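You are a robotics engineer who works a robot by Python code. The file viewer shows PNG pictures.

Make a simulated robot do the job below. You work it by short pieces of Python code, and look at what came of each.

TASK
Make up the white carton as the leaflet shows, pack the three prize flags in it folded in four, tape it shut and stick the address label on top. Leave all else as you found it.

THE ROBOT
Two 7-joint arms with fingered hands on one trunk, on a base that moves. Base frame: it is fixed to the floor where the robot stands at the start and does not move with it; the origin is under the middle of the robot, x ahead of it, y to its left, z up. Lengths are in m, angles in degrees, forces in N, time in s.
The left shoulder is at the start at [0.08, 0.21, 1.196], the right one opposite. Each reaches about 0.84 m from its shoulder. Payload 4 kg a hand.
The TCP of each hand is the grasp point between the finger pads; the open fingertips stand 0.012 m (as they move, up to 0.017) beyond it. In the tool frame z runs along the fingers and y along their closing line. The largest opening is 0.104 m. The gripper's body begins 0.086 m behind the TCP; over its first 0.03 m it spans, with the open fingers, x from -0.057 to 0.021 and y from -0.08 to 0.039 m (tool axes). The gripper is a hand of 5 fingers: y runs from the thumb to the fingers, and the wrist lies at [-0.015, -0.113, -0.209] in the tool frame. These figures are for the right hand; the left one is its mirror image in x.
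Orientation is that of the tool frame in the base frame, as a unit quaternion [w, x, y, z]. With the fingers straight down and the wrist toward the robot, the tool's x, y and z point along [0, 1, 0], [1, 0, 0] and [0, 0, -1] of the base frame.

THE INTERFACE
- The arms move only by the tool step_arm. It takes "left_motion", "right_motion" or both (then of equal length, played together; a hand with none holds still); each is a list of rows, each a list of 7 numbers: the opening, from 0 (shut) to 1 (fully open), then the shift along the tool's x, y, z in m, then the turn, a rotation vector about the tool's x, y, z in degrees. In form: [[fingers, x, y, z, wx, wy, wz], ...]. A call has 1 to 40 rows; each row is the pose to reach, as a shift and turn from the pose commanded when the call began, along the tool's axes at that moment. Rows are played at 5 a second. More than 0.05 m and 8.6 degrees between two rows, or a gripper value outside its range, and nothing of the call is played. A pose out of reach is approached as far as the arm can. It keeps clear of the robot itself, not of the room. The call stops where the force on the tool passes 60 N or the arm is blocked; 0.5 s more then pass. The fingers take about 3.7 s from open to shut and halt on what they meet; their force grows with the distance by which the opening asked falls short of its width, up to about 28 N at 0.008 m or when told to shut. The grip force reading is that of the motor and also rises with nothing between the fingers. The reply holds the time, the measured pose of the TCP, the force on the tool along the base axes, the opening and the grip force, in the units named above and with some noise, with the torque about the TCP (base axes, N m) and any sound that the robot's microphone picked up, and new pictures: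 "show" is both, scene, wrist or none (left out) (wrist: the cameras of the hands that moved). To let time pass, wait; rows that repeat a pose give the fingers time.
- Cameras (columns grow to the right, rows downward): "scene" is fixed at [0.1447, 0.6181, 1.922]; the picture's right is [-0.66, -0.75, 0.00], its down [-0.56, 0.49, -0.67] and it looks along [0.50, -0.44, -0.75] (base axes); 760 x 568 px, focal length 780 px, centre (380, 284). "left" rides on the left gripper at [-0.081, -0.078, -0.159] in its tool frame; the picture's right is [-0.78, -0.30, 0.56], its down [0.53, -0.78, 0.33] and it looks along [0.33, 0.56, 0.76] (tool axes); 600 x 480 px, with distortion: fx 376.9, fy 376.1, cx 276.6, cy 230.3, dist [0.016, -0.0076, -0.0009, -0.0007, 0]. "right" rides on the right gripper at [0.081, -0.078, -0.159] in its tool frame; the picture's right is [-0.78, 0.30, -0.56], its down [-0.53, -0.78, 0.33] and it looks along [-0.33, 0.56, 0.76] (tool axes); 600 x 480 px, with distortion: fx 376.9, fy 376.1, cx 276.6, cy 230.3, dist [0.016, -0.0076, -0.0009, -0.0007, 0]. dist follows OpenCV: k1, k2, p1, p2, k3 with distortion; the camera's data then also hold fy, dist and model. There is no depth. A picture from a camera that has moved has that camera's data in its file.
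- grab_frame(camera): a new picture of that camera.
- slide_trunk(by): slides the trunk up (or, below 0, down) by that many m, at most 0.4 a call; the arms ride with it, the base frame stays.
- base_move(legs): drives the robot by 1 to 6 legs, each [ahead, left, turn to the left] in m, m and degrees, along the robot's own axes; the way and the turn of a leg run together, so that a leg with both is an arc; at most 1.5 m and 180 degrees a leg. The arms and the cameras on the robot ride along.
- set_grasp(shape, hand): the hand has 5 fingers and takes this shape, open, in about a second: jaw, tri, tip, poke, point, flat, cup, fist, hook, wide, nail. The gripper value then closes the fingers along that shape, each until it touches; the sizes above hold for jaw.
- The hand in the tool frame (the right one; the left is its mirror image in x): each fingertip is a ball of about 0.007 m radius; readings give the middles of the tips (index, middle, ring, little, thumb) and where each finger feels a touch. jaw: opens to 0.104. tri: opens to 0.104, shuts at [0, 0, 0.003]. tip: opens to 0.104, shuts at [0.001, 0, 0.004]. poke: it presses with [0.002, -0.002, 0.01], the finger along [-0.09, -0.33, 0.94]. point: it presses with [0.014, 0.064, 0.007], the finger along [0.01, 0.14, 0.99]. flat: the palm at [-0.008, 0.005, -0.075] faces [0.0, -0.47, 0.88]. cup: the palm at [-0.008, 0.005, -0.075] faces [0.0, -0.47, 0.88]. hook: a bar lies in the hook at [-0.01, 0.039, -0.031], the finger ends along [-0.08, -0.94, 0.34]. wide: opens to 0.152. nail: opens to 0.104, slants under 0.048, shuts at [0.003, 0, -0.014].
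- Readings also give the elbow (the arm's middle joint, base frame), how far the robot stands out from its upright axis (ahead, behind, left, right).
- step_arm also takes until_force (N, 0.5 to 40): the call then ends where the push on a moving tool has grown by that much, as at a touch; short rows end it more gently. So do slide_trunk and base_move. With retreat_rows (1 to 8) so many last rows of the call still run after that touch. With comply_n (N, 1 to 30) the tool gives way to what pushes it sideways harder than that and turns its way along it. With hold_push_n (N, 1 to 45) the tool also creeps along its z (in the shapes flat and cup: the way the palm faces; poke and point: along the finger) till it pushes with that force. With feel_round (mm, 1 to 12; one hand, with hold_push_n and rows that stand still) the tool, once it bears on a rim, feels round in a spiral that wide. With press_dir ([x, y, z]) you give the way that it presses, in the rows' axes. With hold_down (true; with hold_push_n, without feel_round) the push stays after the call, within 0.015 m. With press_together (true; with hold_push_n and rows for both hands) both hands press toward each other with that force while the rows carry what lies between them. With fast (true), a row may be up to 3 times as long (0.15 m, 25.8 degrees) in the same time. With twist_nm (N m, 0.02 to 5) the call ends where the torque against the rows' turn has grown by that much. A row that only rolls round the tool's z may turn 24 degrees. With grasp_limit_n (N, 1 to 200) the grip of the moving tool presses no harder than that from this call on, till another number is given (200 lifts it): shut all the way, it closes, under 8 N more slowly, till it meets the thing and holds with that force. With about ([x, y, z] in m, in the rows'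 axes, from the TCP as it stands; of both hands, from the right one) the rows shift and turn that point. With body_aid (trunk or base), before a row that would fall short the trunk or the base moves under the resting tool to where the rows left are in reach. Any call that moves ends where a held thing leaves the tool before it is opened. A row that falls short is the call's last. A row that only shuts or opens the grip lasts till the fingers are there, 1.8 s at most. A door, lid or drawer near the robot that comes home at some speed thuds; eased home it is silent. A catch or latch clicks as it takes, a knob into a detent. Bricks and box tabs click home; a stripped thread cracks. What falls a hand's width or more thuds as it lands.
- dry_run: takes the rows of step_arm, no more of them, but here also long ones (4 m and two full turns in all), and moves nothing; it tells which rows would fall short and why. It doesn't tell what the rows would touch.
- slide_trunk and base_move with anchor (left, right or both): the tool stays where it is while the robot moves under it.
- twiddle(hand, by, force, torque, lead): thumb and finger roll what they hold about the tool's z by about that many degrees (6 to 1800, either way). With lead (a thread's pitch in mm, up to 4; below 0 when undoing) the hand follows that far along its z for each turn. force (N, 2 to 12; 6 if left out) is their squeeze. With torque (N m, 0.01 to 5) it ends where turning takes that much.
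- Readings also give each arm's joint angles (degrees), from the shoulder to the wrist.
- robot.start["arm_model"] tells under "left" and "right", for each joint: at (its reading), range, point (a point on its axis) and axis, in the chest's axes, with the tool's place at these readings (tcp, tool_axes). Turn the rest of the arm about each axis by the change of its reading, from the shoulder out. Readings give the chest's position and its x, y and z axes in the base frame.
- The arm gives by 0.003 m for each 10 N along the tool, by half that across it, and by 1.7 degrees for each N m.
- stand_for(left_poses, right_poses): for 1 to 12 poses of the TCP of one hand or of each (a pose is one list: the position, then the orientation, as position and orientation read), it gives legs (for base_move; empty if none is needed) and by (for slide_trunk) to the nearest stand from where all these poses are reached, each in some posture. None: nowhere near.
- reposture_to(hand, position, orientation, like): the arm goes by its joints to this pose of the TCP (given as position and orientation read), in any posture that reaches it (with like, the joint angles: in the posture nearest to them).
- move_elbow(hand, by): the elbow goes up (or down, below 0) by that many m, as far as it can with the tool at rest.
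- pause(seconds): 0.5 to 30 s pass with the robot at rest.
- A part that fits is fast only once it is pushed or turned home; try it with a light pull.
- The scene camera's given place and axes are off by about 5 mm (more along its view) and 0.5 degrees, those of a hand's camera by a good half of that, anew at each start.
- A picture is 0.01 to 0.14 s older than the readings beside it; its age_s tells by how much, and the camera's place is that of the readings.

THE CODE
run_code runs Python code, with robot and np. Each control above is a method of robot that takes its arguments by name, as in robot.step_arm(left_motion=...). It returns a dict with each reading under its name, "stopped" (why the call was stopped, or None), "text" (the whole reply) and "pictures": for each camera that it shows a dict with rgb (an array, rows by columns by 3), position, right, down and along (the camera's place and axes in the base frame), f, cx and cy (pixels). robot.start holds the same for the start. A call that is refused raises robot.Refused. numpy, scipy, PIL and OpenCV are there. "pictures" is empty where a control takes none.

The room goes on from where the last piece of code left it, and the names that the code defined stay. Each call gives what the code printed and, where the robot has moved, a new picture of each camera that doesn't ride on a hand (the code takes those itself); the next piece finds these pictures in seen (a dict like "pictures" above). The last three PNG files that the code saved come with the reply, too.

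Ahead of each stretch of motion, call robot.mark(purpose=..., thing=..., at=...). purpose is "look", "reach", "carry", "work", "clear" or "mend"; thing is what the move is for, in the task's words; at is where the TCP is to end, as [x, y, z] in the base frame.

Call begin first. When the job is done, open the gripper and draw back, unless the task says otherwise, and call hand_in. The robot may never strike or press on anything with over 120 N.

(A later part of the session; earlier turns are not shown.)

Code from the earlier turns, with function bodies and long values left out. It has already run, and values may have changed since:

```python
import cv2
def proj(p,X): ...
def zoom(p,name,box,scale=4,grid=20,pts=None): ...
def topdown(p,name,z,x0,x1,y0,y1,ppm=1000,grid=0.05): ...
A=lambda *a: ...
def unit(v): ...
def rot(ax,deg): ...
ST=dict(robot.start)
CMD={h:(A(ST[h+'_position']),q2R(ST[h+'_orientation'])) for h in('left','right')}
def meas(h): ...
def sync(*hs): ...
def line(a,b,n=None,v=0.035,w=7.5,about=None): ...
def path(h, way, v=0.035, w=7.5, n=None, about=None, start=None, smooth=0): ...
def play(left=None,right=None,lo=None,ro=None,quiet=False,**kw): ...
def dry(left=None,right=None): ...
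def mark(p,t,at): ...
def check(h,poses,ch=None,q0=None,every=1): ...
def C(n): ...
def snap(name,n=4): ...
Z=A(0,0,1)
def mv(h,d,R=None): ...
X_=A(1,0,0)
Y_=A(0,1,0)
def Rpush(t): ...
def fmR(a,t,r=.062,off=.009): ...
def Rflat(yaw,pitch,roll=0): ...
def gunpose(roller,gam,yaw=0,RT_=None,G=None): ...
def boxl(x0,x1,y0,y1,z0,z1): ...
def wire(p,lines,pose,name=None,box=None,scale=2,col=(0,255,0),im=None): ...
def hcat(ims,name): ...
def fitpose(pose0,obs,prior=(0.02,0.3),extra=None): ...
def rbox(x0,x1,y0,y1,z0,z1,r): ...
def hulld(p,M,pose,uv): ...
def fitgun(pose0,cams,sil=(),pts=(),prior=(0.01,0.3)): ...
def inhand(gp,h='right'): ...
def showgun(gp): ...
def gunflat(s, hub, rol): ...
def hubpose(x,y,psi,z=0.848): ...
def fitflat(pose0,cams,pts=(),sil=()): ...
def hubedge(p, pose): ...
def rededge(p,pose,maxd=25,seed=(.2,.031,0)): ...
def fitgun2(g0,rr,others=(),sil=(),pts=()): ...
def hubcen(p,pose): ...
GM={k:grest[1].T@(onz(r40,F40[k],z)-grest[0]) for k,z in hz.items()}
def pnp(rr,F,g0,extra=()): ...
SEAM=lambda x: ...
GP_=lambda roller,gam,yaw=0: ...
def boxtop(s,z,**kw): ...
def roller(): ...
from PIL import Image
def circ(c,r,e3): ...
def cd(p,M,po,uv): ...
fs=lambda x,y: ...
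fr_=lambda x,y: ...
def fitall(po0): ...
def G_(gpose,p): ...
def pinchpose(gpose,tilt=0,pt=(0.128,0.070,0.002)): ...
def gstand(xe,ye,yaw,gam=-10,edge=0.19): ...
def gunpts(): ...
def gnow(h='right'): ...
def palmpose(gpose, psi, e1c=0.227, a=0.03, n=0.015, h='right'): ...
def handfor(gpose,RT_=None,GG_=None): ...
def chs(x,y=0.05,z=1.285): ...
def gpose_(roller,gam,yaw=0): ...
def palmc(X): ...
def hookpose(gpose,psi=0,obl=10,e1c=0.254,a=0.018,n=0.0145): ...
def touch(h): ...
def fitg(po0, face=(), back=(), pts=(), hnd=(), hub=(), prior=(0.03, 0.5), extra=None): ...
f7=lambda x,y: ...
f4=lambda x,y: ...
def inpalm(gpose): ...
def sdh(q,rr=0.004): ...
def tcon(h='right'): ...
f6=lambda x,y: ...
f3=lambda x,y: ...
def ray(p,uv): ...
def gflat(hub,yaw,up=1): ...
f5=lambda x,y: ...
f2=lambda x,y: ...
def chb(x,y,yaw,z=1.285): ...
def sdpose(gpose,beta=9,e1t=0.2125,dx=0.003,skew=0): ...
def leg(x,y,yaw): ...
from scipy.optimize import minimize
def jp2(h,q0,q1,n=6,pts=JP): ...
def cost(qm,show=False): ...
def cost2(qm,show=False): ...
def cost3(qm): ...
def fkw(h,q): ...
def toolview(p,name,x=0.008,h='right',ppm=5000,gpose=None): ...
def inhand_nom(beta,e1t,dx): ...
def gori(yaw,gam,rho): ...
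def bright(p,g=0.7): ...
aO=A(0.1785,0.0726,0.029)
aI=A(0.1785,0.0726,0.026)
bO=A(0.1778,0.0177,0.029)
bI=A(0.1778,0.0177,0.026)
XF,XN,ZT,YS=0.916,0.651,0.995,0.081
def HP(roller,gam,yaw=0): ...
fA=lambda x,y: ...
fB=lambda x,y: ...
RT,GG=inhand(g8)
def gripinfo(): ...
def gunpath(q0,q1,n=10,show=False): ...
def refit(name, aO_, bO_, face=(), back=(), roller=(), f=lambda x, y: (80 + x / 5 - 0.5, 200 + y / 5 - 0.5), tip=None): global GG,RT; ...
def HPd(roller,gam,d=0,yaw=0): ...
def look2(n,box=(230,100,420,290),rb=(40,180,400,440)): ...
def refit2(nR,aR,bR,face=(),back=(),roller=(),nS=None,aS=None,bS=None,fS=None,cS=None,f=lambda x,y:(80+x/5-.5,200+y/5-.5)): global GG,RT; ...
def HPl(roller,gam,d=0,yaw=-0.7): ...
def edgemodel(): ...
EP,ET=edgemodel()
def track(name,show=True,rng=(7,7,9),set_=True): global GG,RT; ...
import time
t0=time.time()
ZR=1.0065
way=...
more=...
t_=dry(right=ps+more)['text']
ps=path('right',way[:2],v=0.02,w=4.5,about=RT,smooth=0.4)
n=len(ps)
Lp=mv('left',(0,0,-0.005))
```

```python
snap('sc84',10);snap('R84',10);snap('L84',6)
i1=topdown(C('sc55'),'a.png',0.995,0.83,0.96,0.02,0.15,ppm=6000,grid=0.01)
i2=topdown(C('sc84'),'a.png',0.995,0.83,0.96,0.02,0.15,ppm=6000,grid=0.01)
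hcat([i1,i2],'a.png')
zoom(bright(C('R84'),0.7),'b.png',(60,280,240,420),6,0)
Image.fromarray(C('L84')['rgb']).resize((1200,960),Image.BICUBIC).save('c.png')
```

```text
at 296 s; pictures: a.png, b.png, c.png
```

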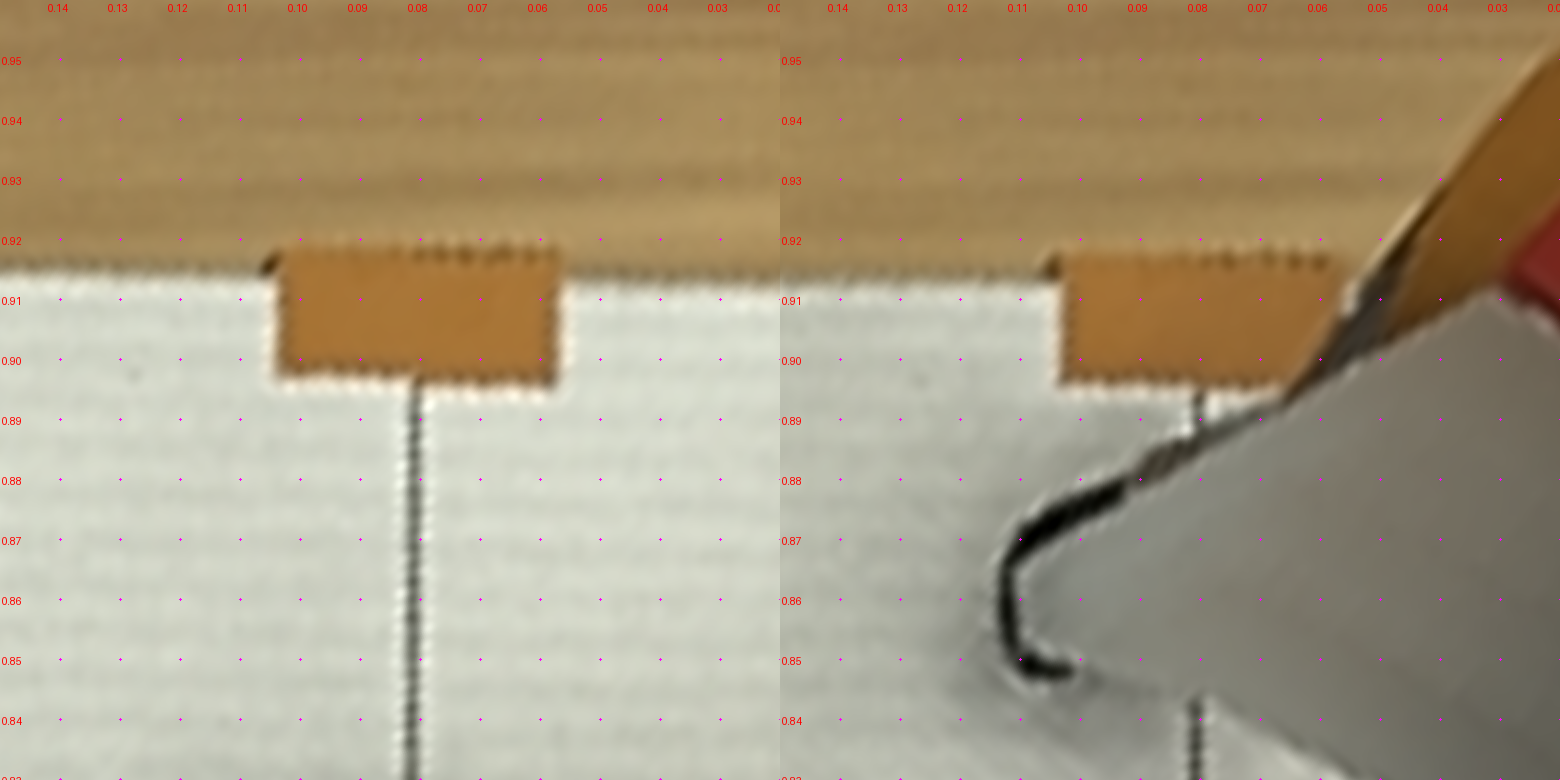

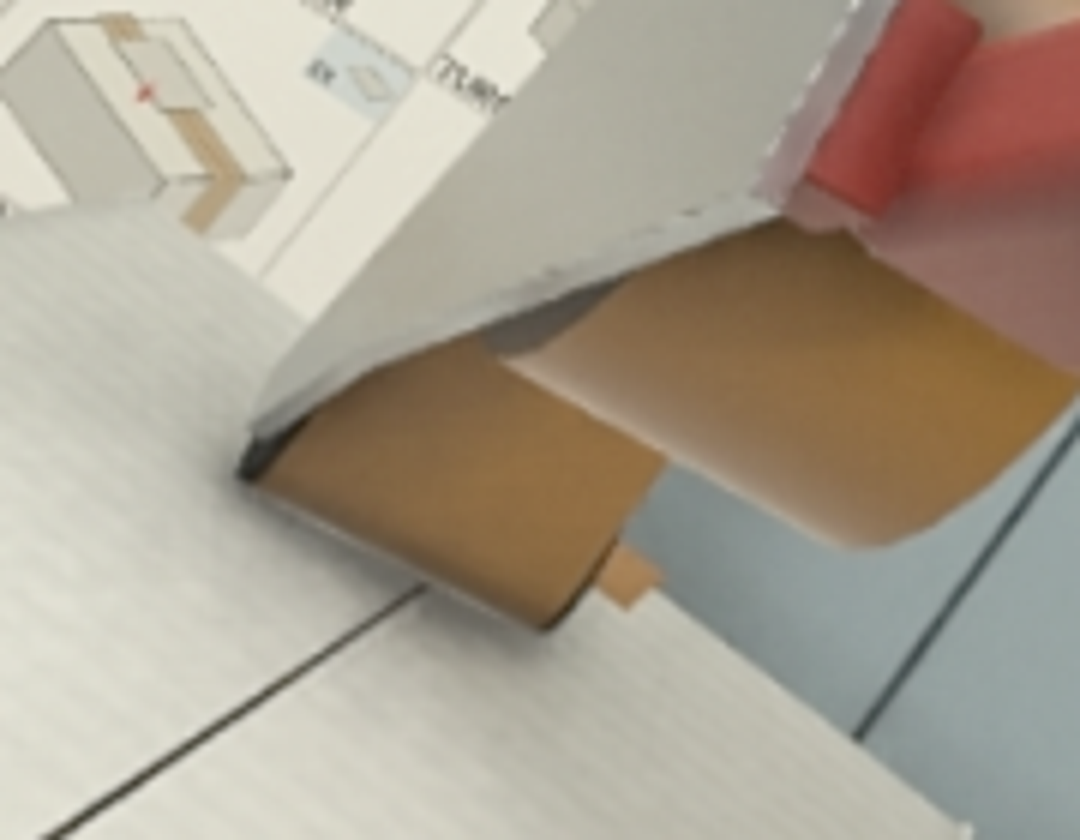

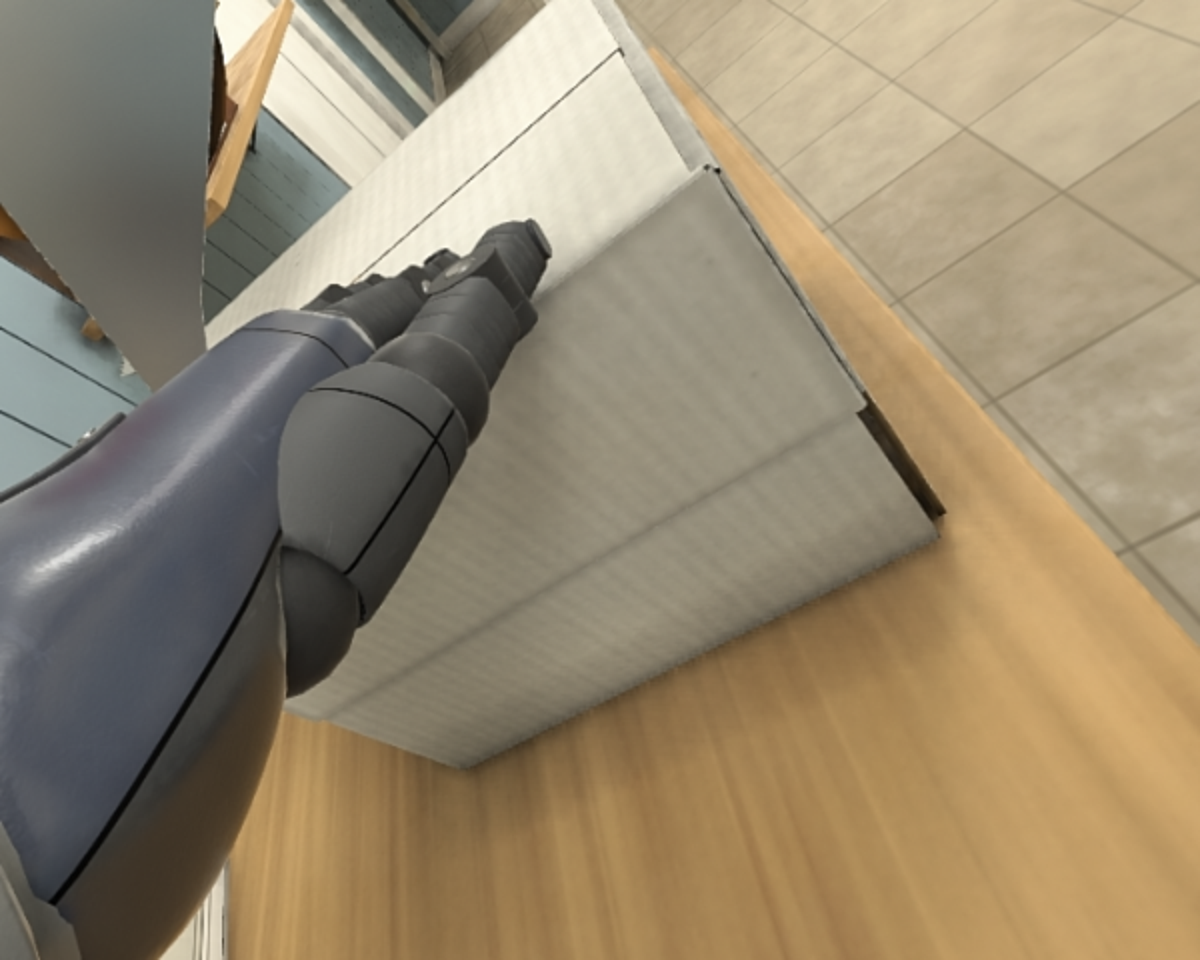

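```python
sync('right');RTl,GGl=RT.copy(),GG.copy();ZR=1.0055
a_=HPl((0.88,0.084,ZR+0.004),29,-3,12);b_=HPl((0.906,0.081,ZR+0.002),30,-2,-0.7);c_p=HPl((0.906,0.081,ZR),30,4.5,-0.7)
ps=path('right',[a_,b_],v=0.025,w=5,about=RT)+line(b_,c_p,3)+[c_p]*2
print(dry(right=ps)['text'][:100])
mark('mend','tape',c_p[0])
r=play(right=ps,ro=0)
snap('R85',6);snap('sc85',6);g=track('R85');look2(85,box=(250,110,450,310))
```

```text
every row is in reach
right fingertips at the last pose, as now bent (base frame): [[0.746, 0.093, 1.15], [0.744, 0.076, 1.151], [0.738, 0.059, 1.149], [0.729, 0.043, 1.16], [0.724, 0.084, 1.127]]
every row is in reach
right fingertips at the last pose, as now bent (base frame): [[0.746, 0.093, 1
t 298.7 stopped: None
  r P [0.7315 0.0858 1.1444] err [-0.3  0.2  3.2] 1.3deg F [-1.6, -1.3, 3.2] T [-0.21, -1.16, 0.01] open 0.0148 gf 28.1 q [-10, 41, -17, 77, -8, -28, 14]
  | left_mean force: [0.78, -3.77, 9.25]
  | left_touch: [[-0.012, 0.0949, -0.0187], [0.0118, 0.1064, -0.0165], [0.0325, 0.0957, -0.0186], -, -]
  | right_mean force: [-1.21, -1.38, 2.71]
  | right_touch: [[0.0066, 0.0128, 0.0047], [-0.0112, 0.0109, 0.0037], -, -, [0.0001, -0.0102, 0.0005]]
  | right joints allow a turn about the tool's z of: [170.0, -190.0]
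  | stops so far: 1, the hardest at 62 N
roller in tool [ 0.0091 -0.008   0.2213] butt [-0.0055 -0.0049 -0.073 ] beta 5.5 skew -2.3 roll -5.6
score 0.99 roller [0.9035 0.0845 1.0047] gam 31.5 yaw -1.1 tilt 1.7
[0.9035 0.0845 1.0047] [[0.005, 0.0169, 0.0054], [-0.0111, 0.0158, 0.0039], [-0.0272, 0.0095, 0.0012], [-0.0434, 0.0112, -0.0124], [0.0008, -0.0149, 0.0023]]
at 299 s; pictures: scene, a.png
```

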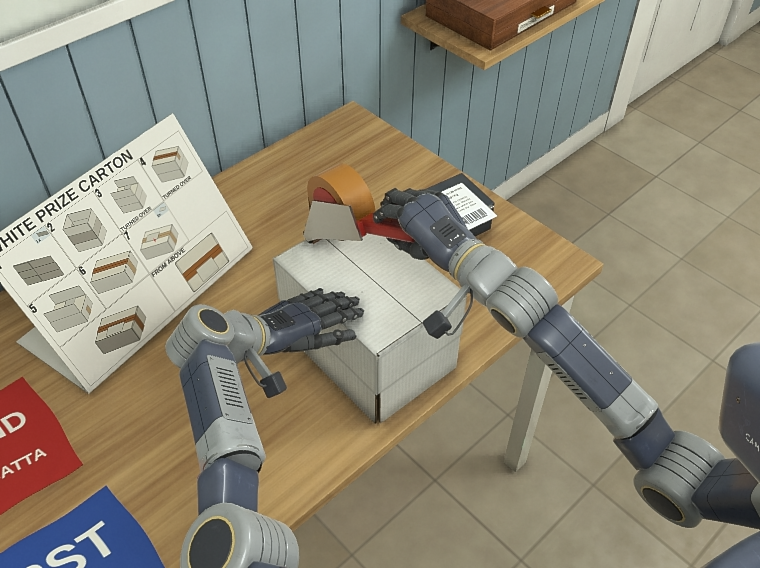

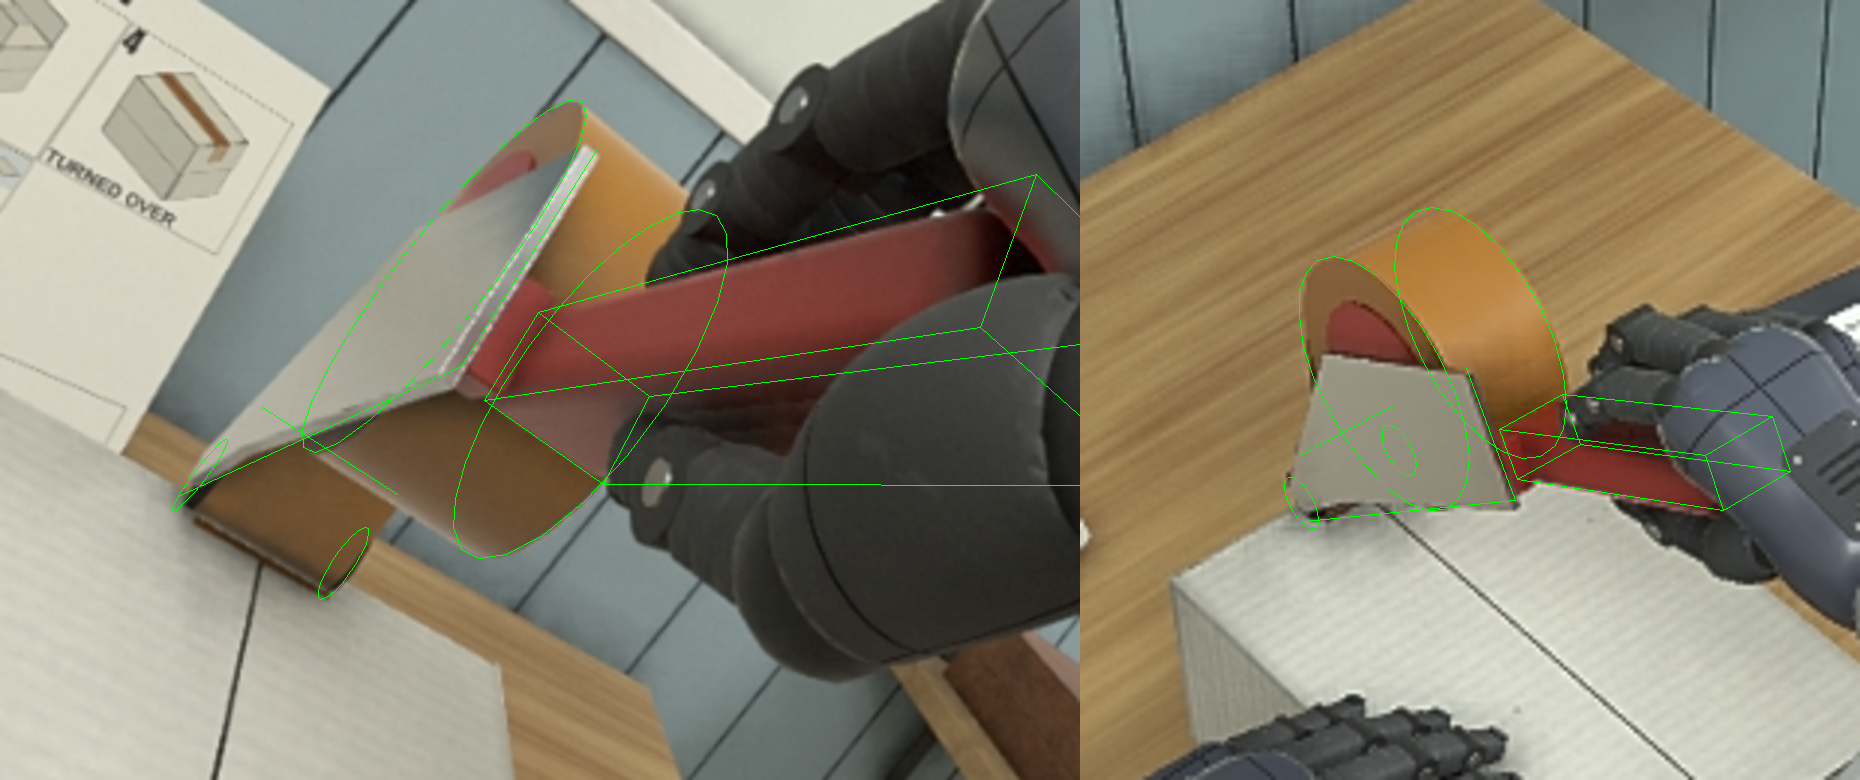

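```python
b_=HPl((0.862,0.079,ZR),26,3.8,-0.7)
ps=line(CMD['right'],b_,5,about=RT)
mark('work','tape',b_[0])
r=play(right=ps,ro=0)
snap('R86',6);snap('sc86',6);g=track('R86');look2(86,box=(250,110,450,310))
```

```text
t 300.1 stopped: None
  r P [0.6784 0.0834 1.1313] err [-0.3 -0.3  2.6] 1.3deg F [-0.6, -2.1, 3.6] T [-0.03, -0.67, 0.32] open 0.0148 gf 28.2 q [-9, 29, -16, 89, -12, -24, 14]
  | left_touch: [-, [0.0107, 0.104, -0.0151], -, -, -]
  | right_touch: [[0.0075, 0.0133, 0.005], [-0.0106, 0.0112, 0.0041], -, -, [0.0012, -0.0101, 0.001]]
  | right joints allow a turn about the tool's z of: [210.0, -250.0]
  | heard: rip
  | stops so far: 1, the hardest at 62 N
roller in tool [ 0.0086 -0.0104  0.2213] butt [-0.0053 -0.0034 -0.073 ] beta 4.8 skew -2.2 roll -4.6
score 0.99 roller [0.8599 0.0807 1.0041] gam 27.6 yaw -0.7 tilt 0.7
[0.8599 0.0807 1.0041] [[0.0069, 0.0165, 0.0054], [-0.0111, 0.0158, 0.0039], [-0.0272, 0.0095, 0.0012], [-0.0434, 0.0112, -0.0124], [0.0008, -0.0149, 0.0023]]
at 300 s; pictures: scene, a.png
```

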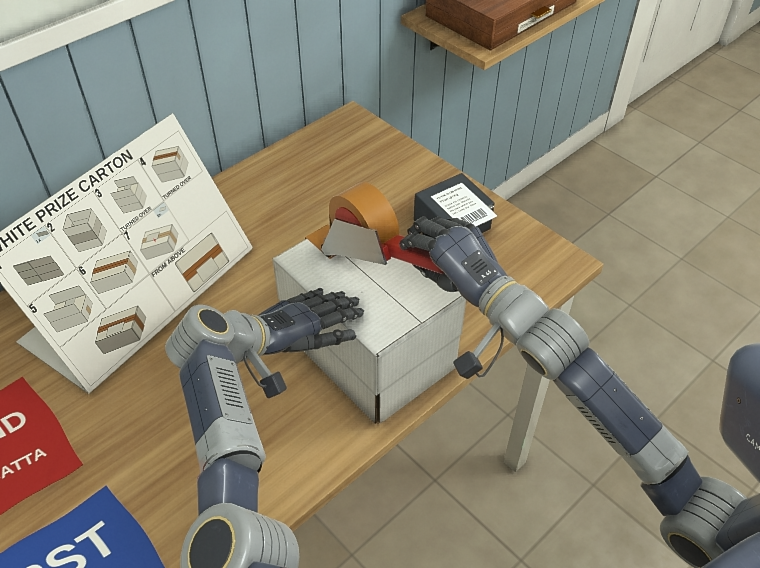

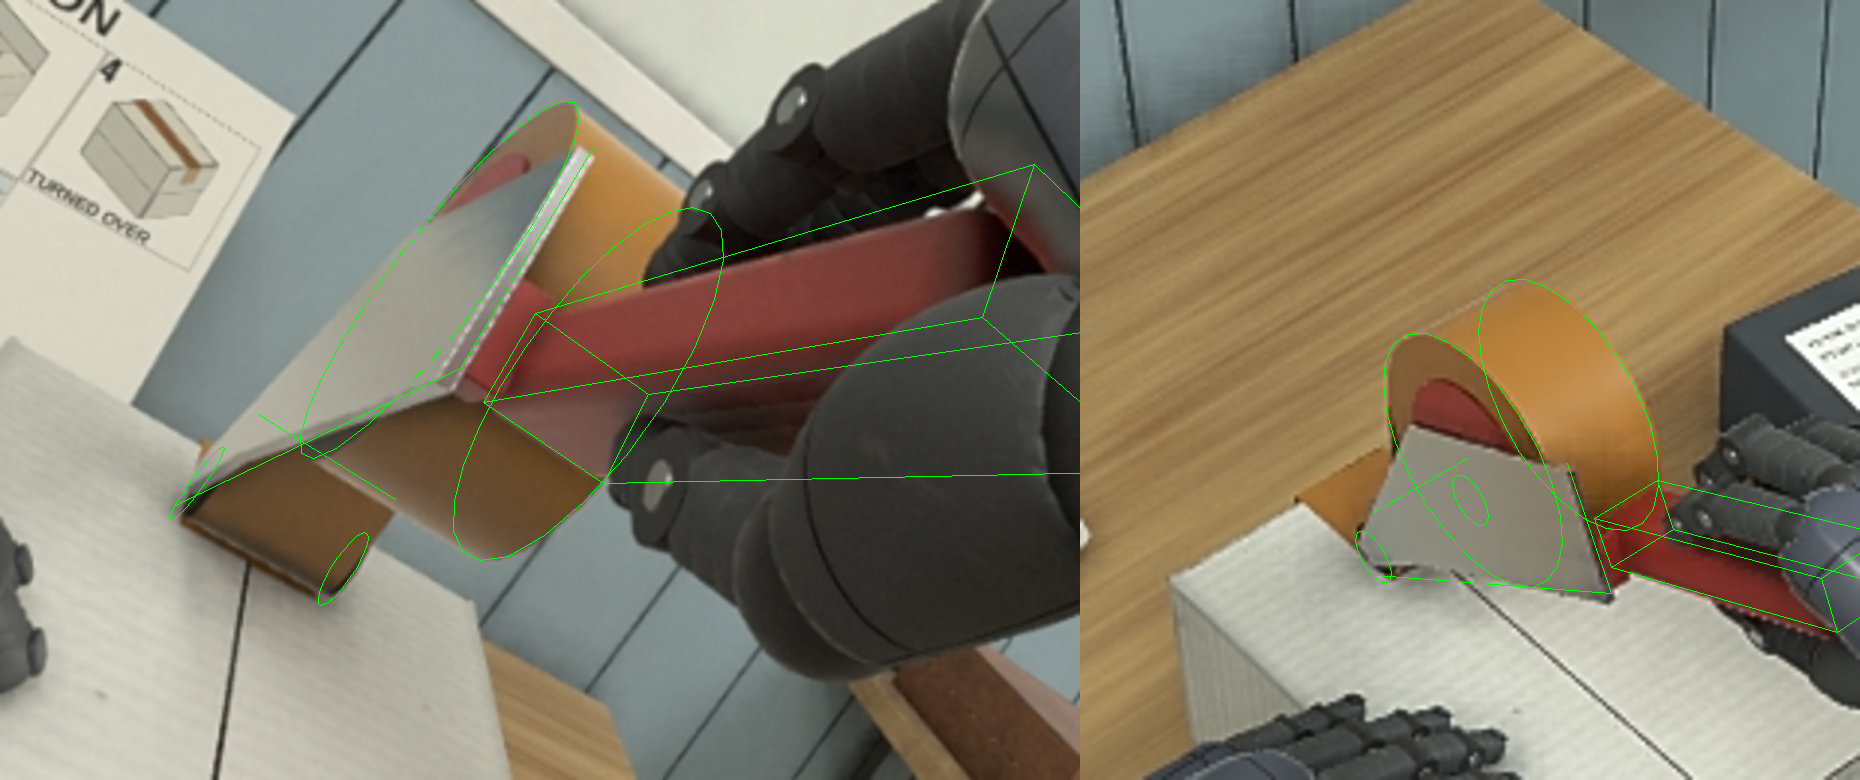

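```python
b_=HPl((0.668,0.0812,ZR),20,3.8,-0.7)
ps=line(CMD['right'],b_,14,about=RT)
print(dry(right=ps)['text'][:60])
mark('work','tape',b_[0])
r=play(right=ps,ro=0)
print(ST['left_ft_force'])
snap('R87',6);snap('sc87',6);g=track('R87');look2(87,box=(270,180,530,440))
```

```text
every row is in reach
right fingertips at the last pose, as now bent (base frame): [[0.485, 0.093, 1.121], [0.484, 0.075, 1.123], [0.478, 0.059, 1.119], [0.467, 0.043, 1.128], [0.468, 0.085, 1.096]]
every row is in reach
right fingertips at the last pose, as 
t 303.4 stopped: None
  r P [0.4721 0.0858 1.1125] err [-0.8 -0.2  3.6] 0.9deg F [-1.2, -2.6, 4.7] T [-0.11, -0.71, 0.47] open 0.0148 gf 28.2 q [-7, -16, -14, 126, -1, -10, -6]
  | left_touch: [-, [0.011, 0.1039, -0.0138], -, -, -]
  | right_touch: [[0.0072, 0.0129, 0.0055], [-0.0115, 0.0105, 0.004], -, -, [0.0006, -0.0094, 0.002]]
  | right joints allow a turn about the tool's z of: [0.0, 0.0]
  | heard: rip, rip, rip
  | stops so far: 1, the hardest at 62 N
[0.8, -3.8, 10.6]
roller in tool [ 0.0102 -0.0121  0.2207] butt [-0.0068 -0.0019 -0.0733] beta 4.1 skew -2.8 roll -4.7
score 1.00 roller [0.6641 0.0847 1.0024] gam 22.6 yaw -0.2 tilt 1.3
[0.6641 0.0847 1.0024] [[0.0069, 0.0165, 0.0054], [-0.0111, 0.0158, 0.0039], [-0.0272, 0.0095, 0.0012], [-0.0434, 0.0112, -0.0124], [0.0008, -0.0149, 0.0023]]
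at 303 s; pictures: scene, a.png
```

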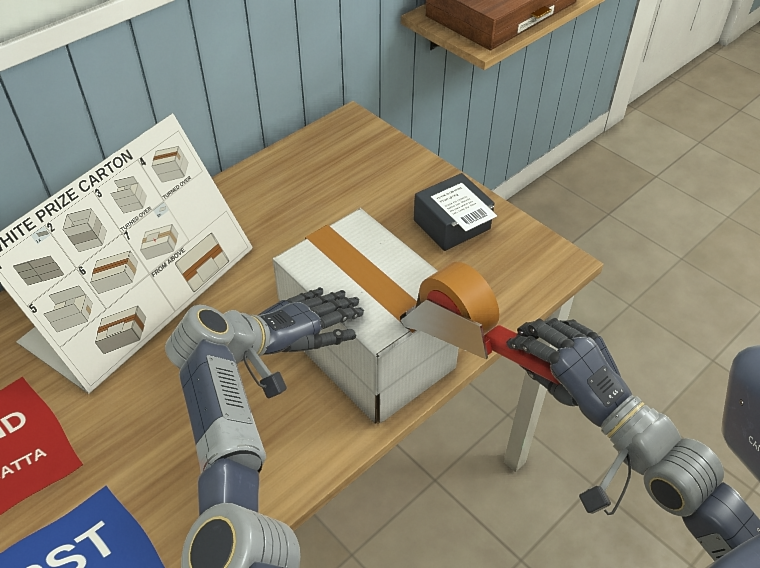

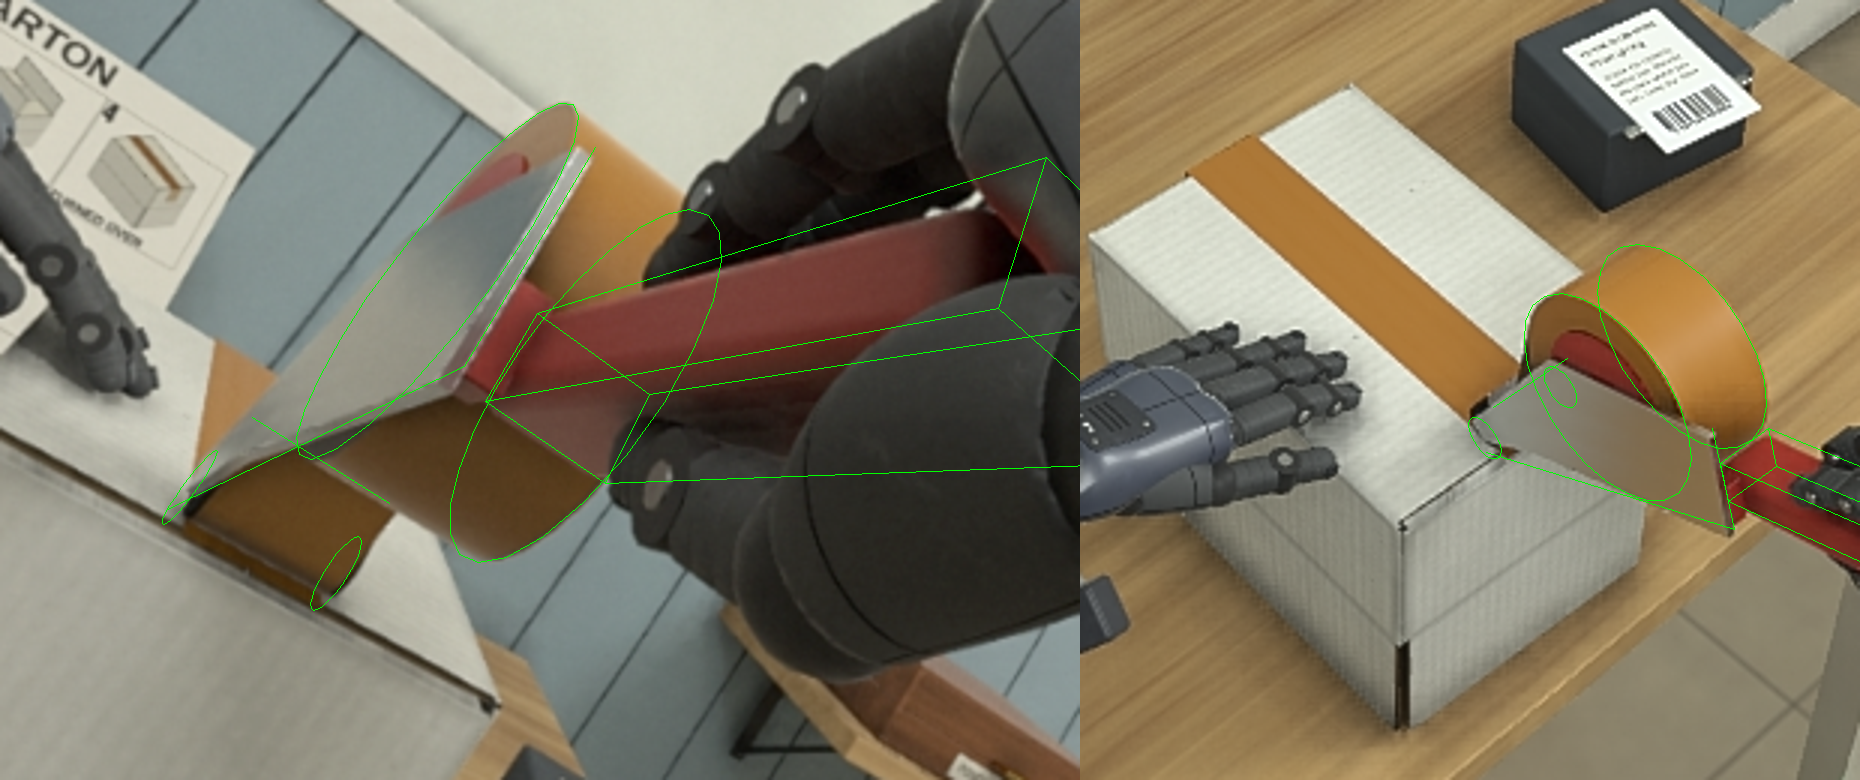

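```python
way=[HPl((0.655,0.081,1.005),15,2.5,-0.7),HPl((0.645,0.081,1.002),5,1.0,-0.7),HPl((0.640,0.081,0.994),-4,0,-0.7),HPl((0.639,0.081,0.986),-9,0,-0.7)]
ps=path('right',way,v=0.02,w=5,about=RT);n=len(ps)
more=path('right',[HPl((0.641,0.081,0.936),-9,0),HPl((0.639,0.081,0.936),55,0)],start=way[-1],v=0.03,w=8,about=RT)
t_=dry(right=ps+more)['text'];print(n,t_[:200])
assert t_.startswith('every')
Lp=mv('left',(0,0,-0.004))
mark('work','tape',ps[-1][0])
r=play(left=line(CMD['left'],Lp,3)+[Lp]*(n-2),right=ps+[ps[-1]],lo=1.0,ro=0)
snap('R88',6);snap('sc88',6);g=track('R88');look2(88,box=(320,220,580,480))
```

```text
every row is in reach
right fingertips at the last pose, as now bent (base frame): [[0.555, 0.092, 1.137], [0.555, 0.074, 1.139], [0.547, 0.057, 1.139], [0.543, 0.042, 1.152], [0.527, 0.084, 1.124]]
8 every row is in reach
right fingertips at the last pose, as now bent (base frame): [[0.555, 0.092, 1.137], [0.555, 0.074, 1.139], [0.547, 0.057, 1.139], [0.543, 0.042, 1.152], [0.527, 0.084, 1.124]]
t 306.4 stopped: None
  l P [0.7403 0.2319 0.9526] err [ 0.9 -2.5  8. ] 2.4deg F [0.2, -3.0, 13.1] T [-0.92, -0.07, -0.01] open 0.0 gf 0.1 q [28, 67, -62, 32, 106, -68, -80]
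  r P [0.4177 0.0851 0.9828] err [-0.5 -1.   1. ] 1.7deg F [-3.9, -5.8, -2.6] T [-0.66, 1.13, 0.64] open 0.0142 gf 28.0 q [-16, -18, -4, 79, 0, 70, -6]
  | left_touch: [[-0.011, 0.0946, -0.0193], [0.0106, 0.1059, -0.0164], -, -, -]
  | right_touch: [[0.0041, 0.0086, 0.0038], [-0.0087, 0.0049, 0.0012], -, -, [0.0059, -0.0151, 0.0037]]
  | left joints allow a turn about the tool's z of: [10.0, -170.0]
  | right joints allow a turn about the tool's z of: [180.0, -150.0]
  | heard: rip
  | stops so far: 1, the hardest at 62 N
roller in tool [ 0.0214 -0.0659  0.2174] butt [-0.0032  0.0034 -0.0679] beta -7.8 skew -2.9 roll -18.2
score 1.08 roller [0.6396 0.0917 0.9299] gam 4.3 yaw -1.5 tilt 15.0
[0.6396 0.0917 0.9299] [[0.0024, 0.0121, 0.0033], [-0.0097, 0.01, 0.0024], [-0.0272, 0.0095, 0.0012], [-0.0434, 0.0112, -0.0124], [0.0073, -0.0185, 0.0023]]
at 306 s; pictures: scene, a.png
```

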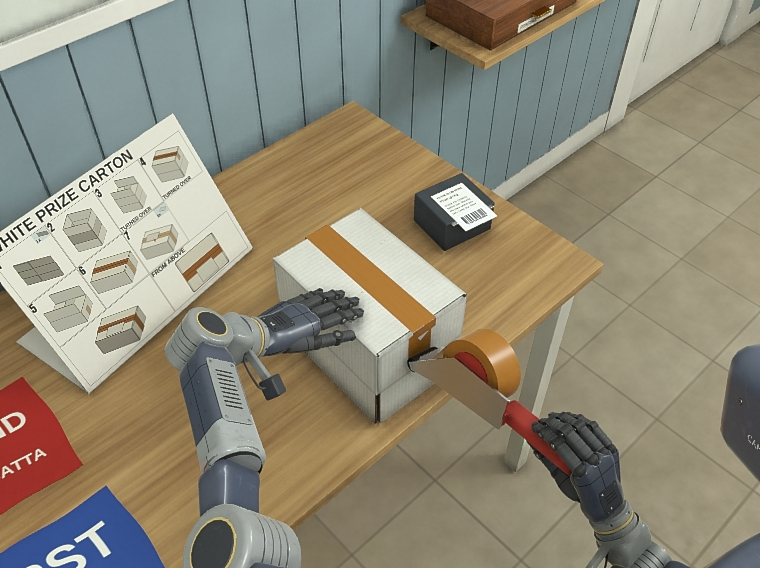

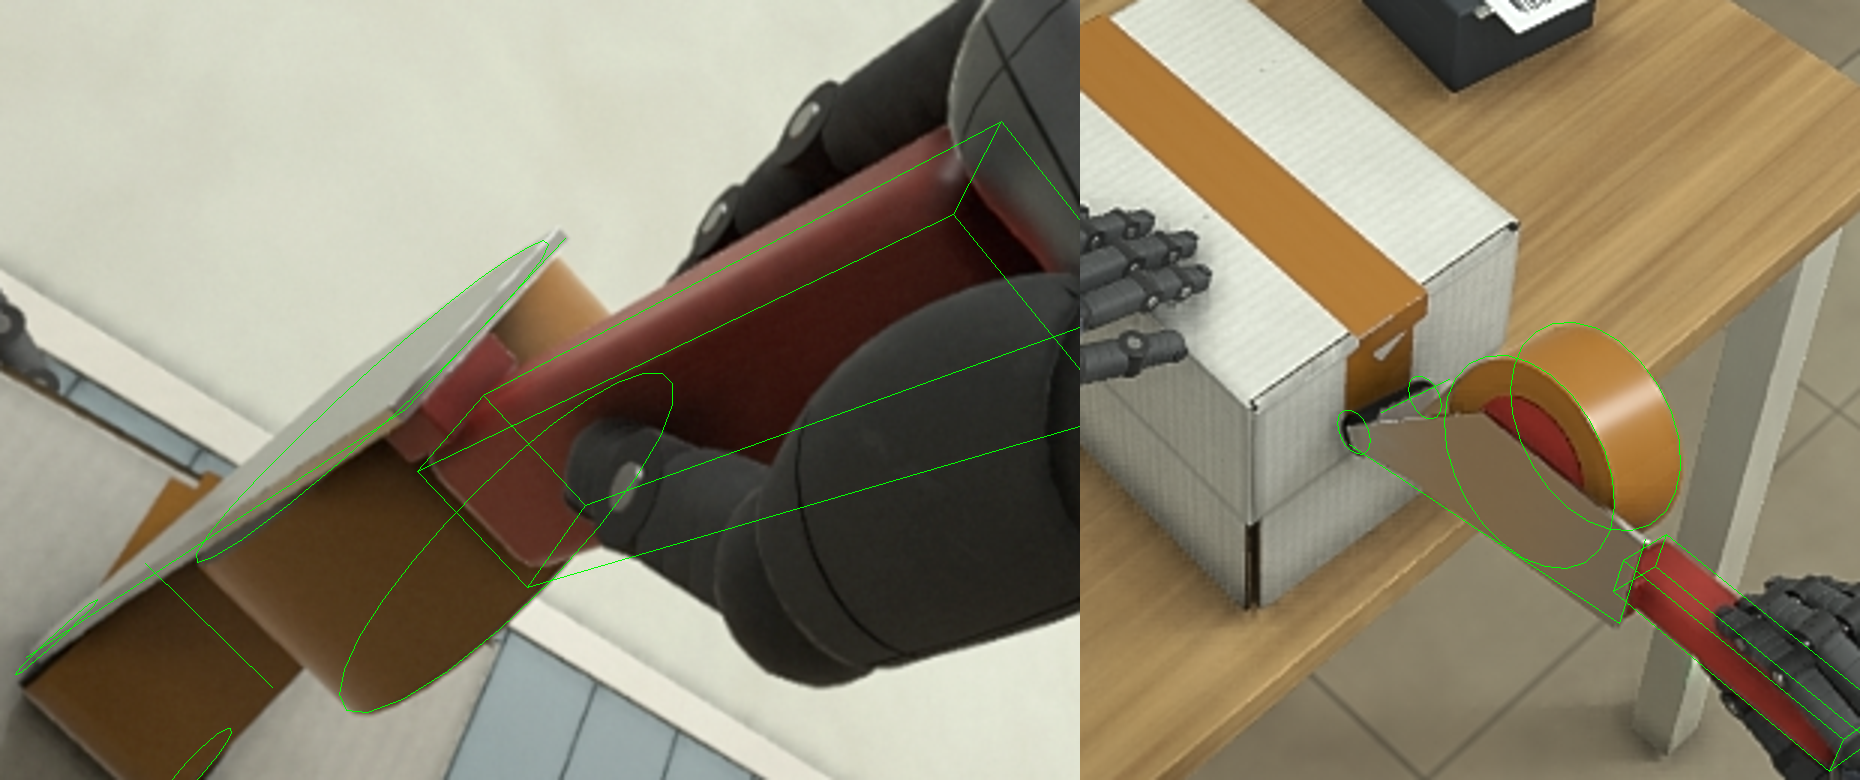

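```python
snap('sc89',10);snap('R89',8);snap('L89',6)
zoom(C('sc89'),'a.png',(385,300,475,400),10,10)
zoom(bright(C('R89'),0.7),'b.png',(20,180,420,480),3,20)
Image.fromarray(C('L89')['rgb']).resize((1200,960),Image.BICUBIC).save('c.png')
P,R=meas('right');g=gnow();print(((P+A([t for t in ST['right_touch'] if t is not None])@R.T-g[0])@g[1]).round(4))
```

```text
[[ 0.2224  0.0445  0.0082]
 [ 0.2251  0.0447 -0.0051]
 [ 0.2192  0.0217  0.0024]]
at 306 s; pictures: a.png, b.png, c.png
```

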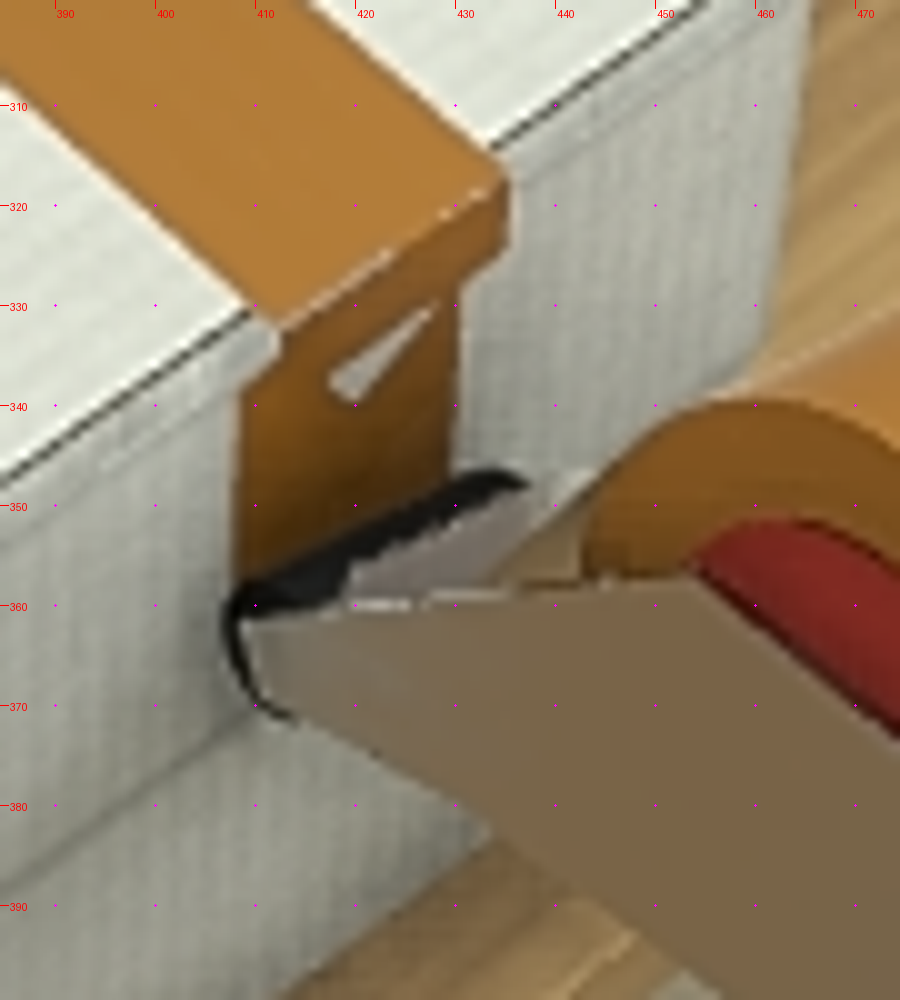

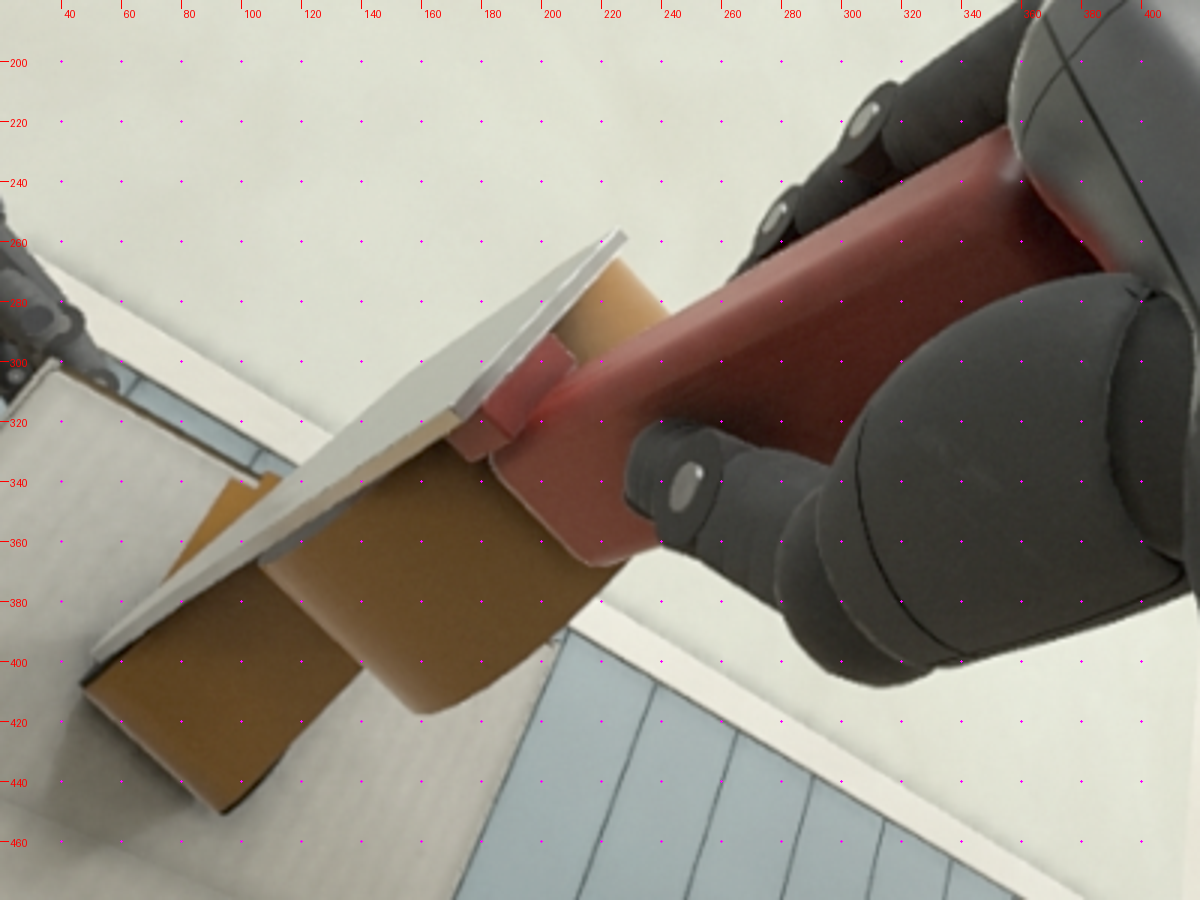

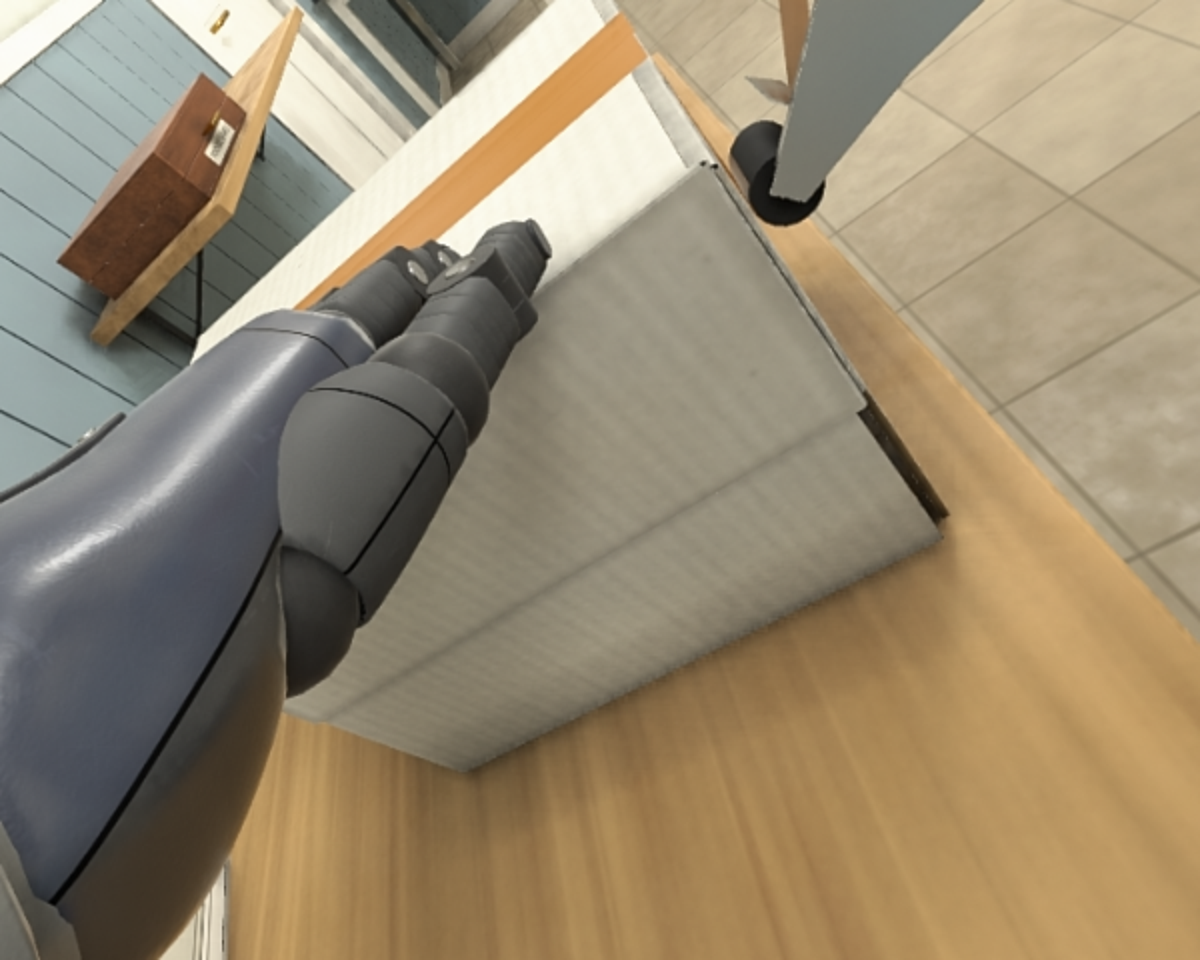

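```python
sync('right');RTl,GGl=RT.copy(),GG.copy()
way=[HPl((0.6385,0.089,0.931),22,0,-0.7),HPl((0.638,0.087,0.931),54,0,-0.7)]
ps=path('right',way,v=0.025,w=5,about=RT)
t_=dry(right=ps)['text'];print(len(ps),t_[:100]);assert t_.startswith('every')
mark('work','tape',ps[-1][0])
r=play(right=ps+[ps[-1]],ro=0)
snap('R90',6);snap('sc90',6);snap('L90');g=track('R90');look2(90,box=(320,200,580,460),rb=(20,200,380,460))
zoom(C('L90'),'b.png',(290,0,470,150),5,0)
```

```text
every row is in reach
right fingertips at the last pose, as now bent (base frame): [[0.541, 0.097, 1.143], [0.542, 0.084, 1.146], [0.544, 0.067, 1.15], [0.54, 0.053, 1.164], [0.52, 0.091, 1.122]]
12 every row is in reach
right fingertips at the last pose, as now bent (base frame): [[0.541, 0.097, 1
t 310.7 stopped: None
  r P [0.5321 0.0907 1.1384] err [-3.6  0.8  3.4] 0.9deg F [-2.8, -2.4, -4.2] T [-0.21, 0.2, 0.22] open 0.0125 gf 28.6 q [-57, 24, 48, 122, 16, -64, -42]
  | left_touch: [-, [0.0103, 0.1047, -0.0145], -, -, -]
  | right_touch: [[0.0062, 0.0087, 0.0034], [-0.012, 0.0091, 0.0024], [-0.0298, 0.0224, -0.0629], -, [0.0016, -0.0141, 0.0037]]
  | right joints allow a turn about the tool's z of: [180.0, -240.0]
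  | stops so far: 1, the hardest at 62 N
roller in tool [ 0.0415 -0.0796  0.2098] butt [-0.0147  0.0119 -0.0646] beta -12.0 skew -10.7 roll -3.0
score 0.94 roller [0.6184 0.1036 0.9275] gam 59.2 yaw 15.8 tilt -2.4
[0.6184 0.1036 0.9275] [[0.0061, 0.0127, 0.0045], [-0.0114, 0.0127, 0.0039], [-0.0281, 0.0079, 0.001], [-0.0434, 0.0112, -0.0124], [0.0028, -0.0183, 0.0031]]
at 311 s; pictures: scene, a.png, b.png
```

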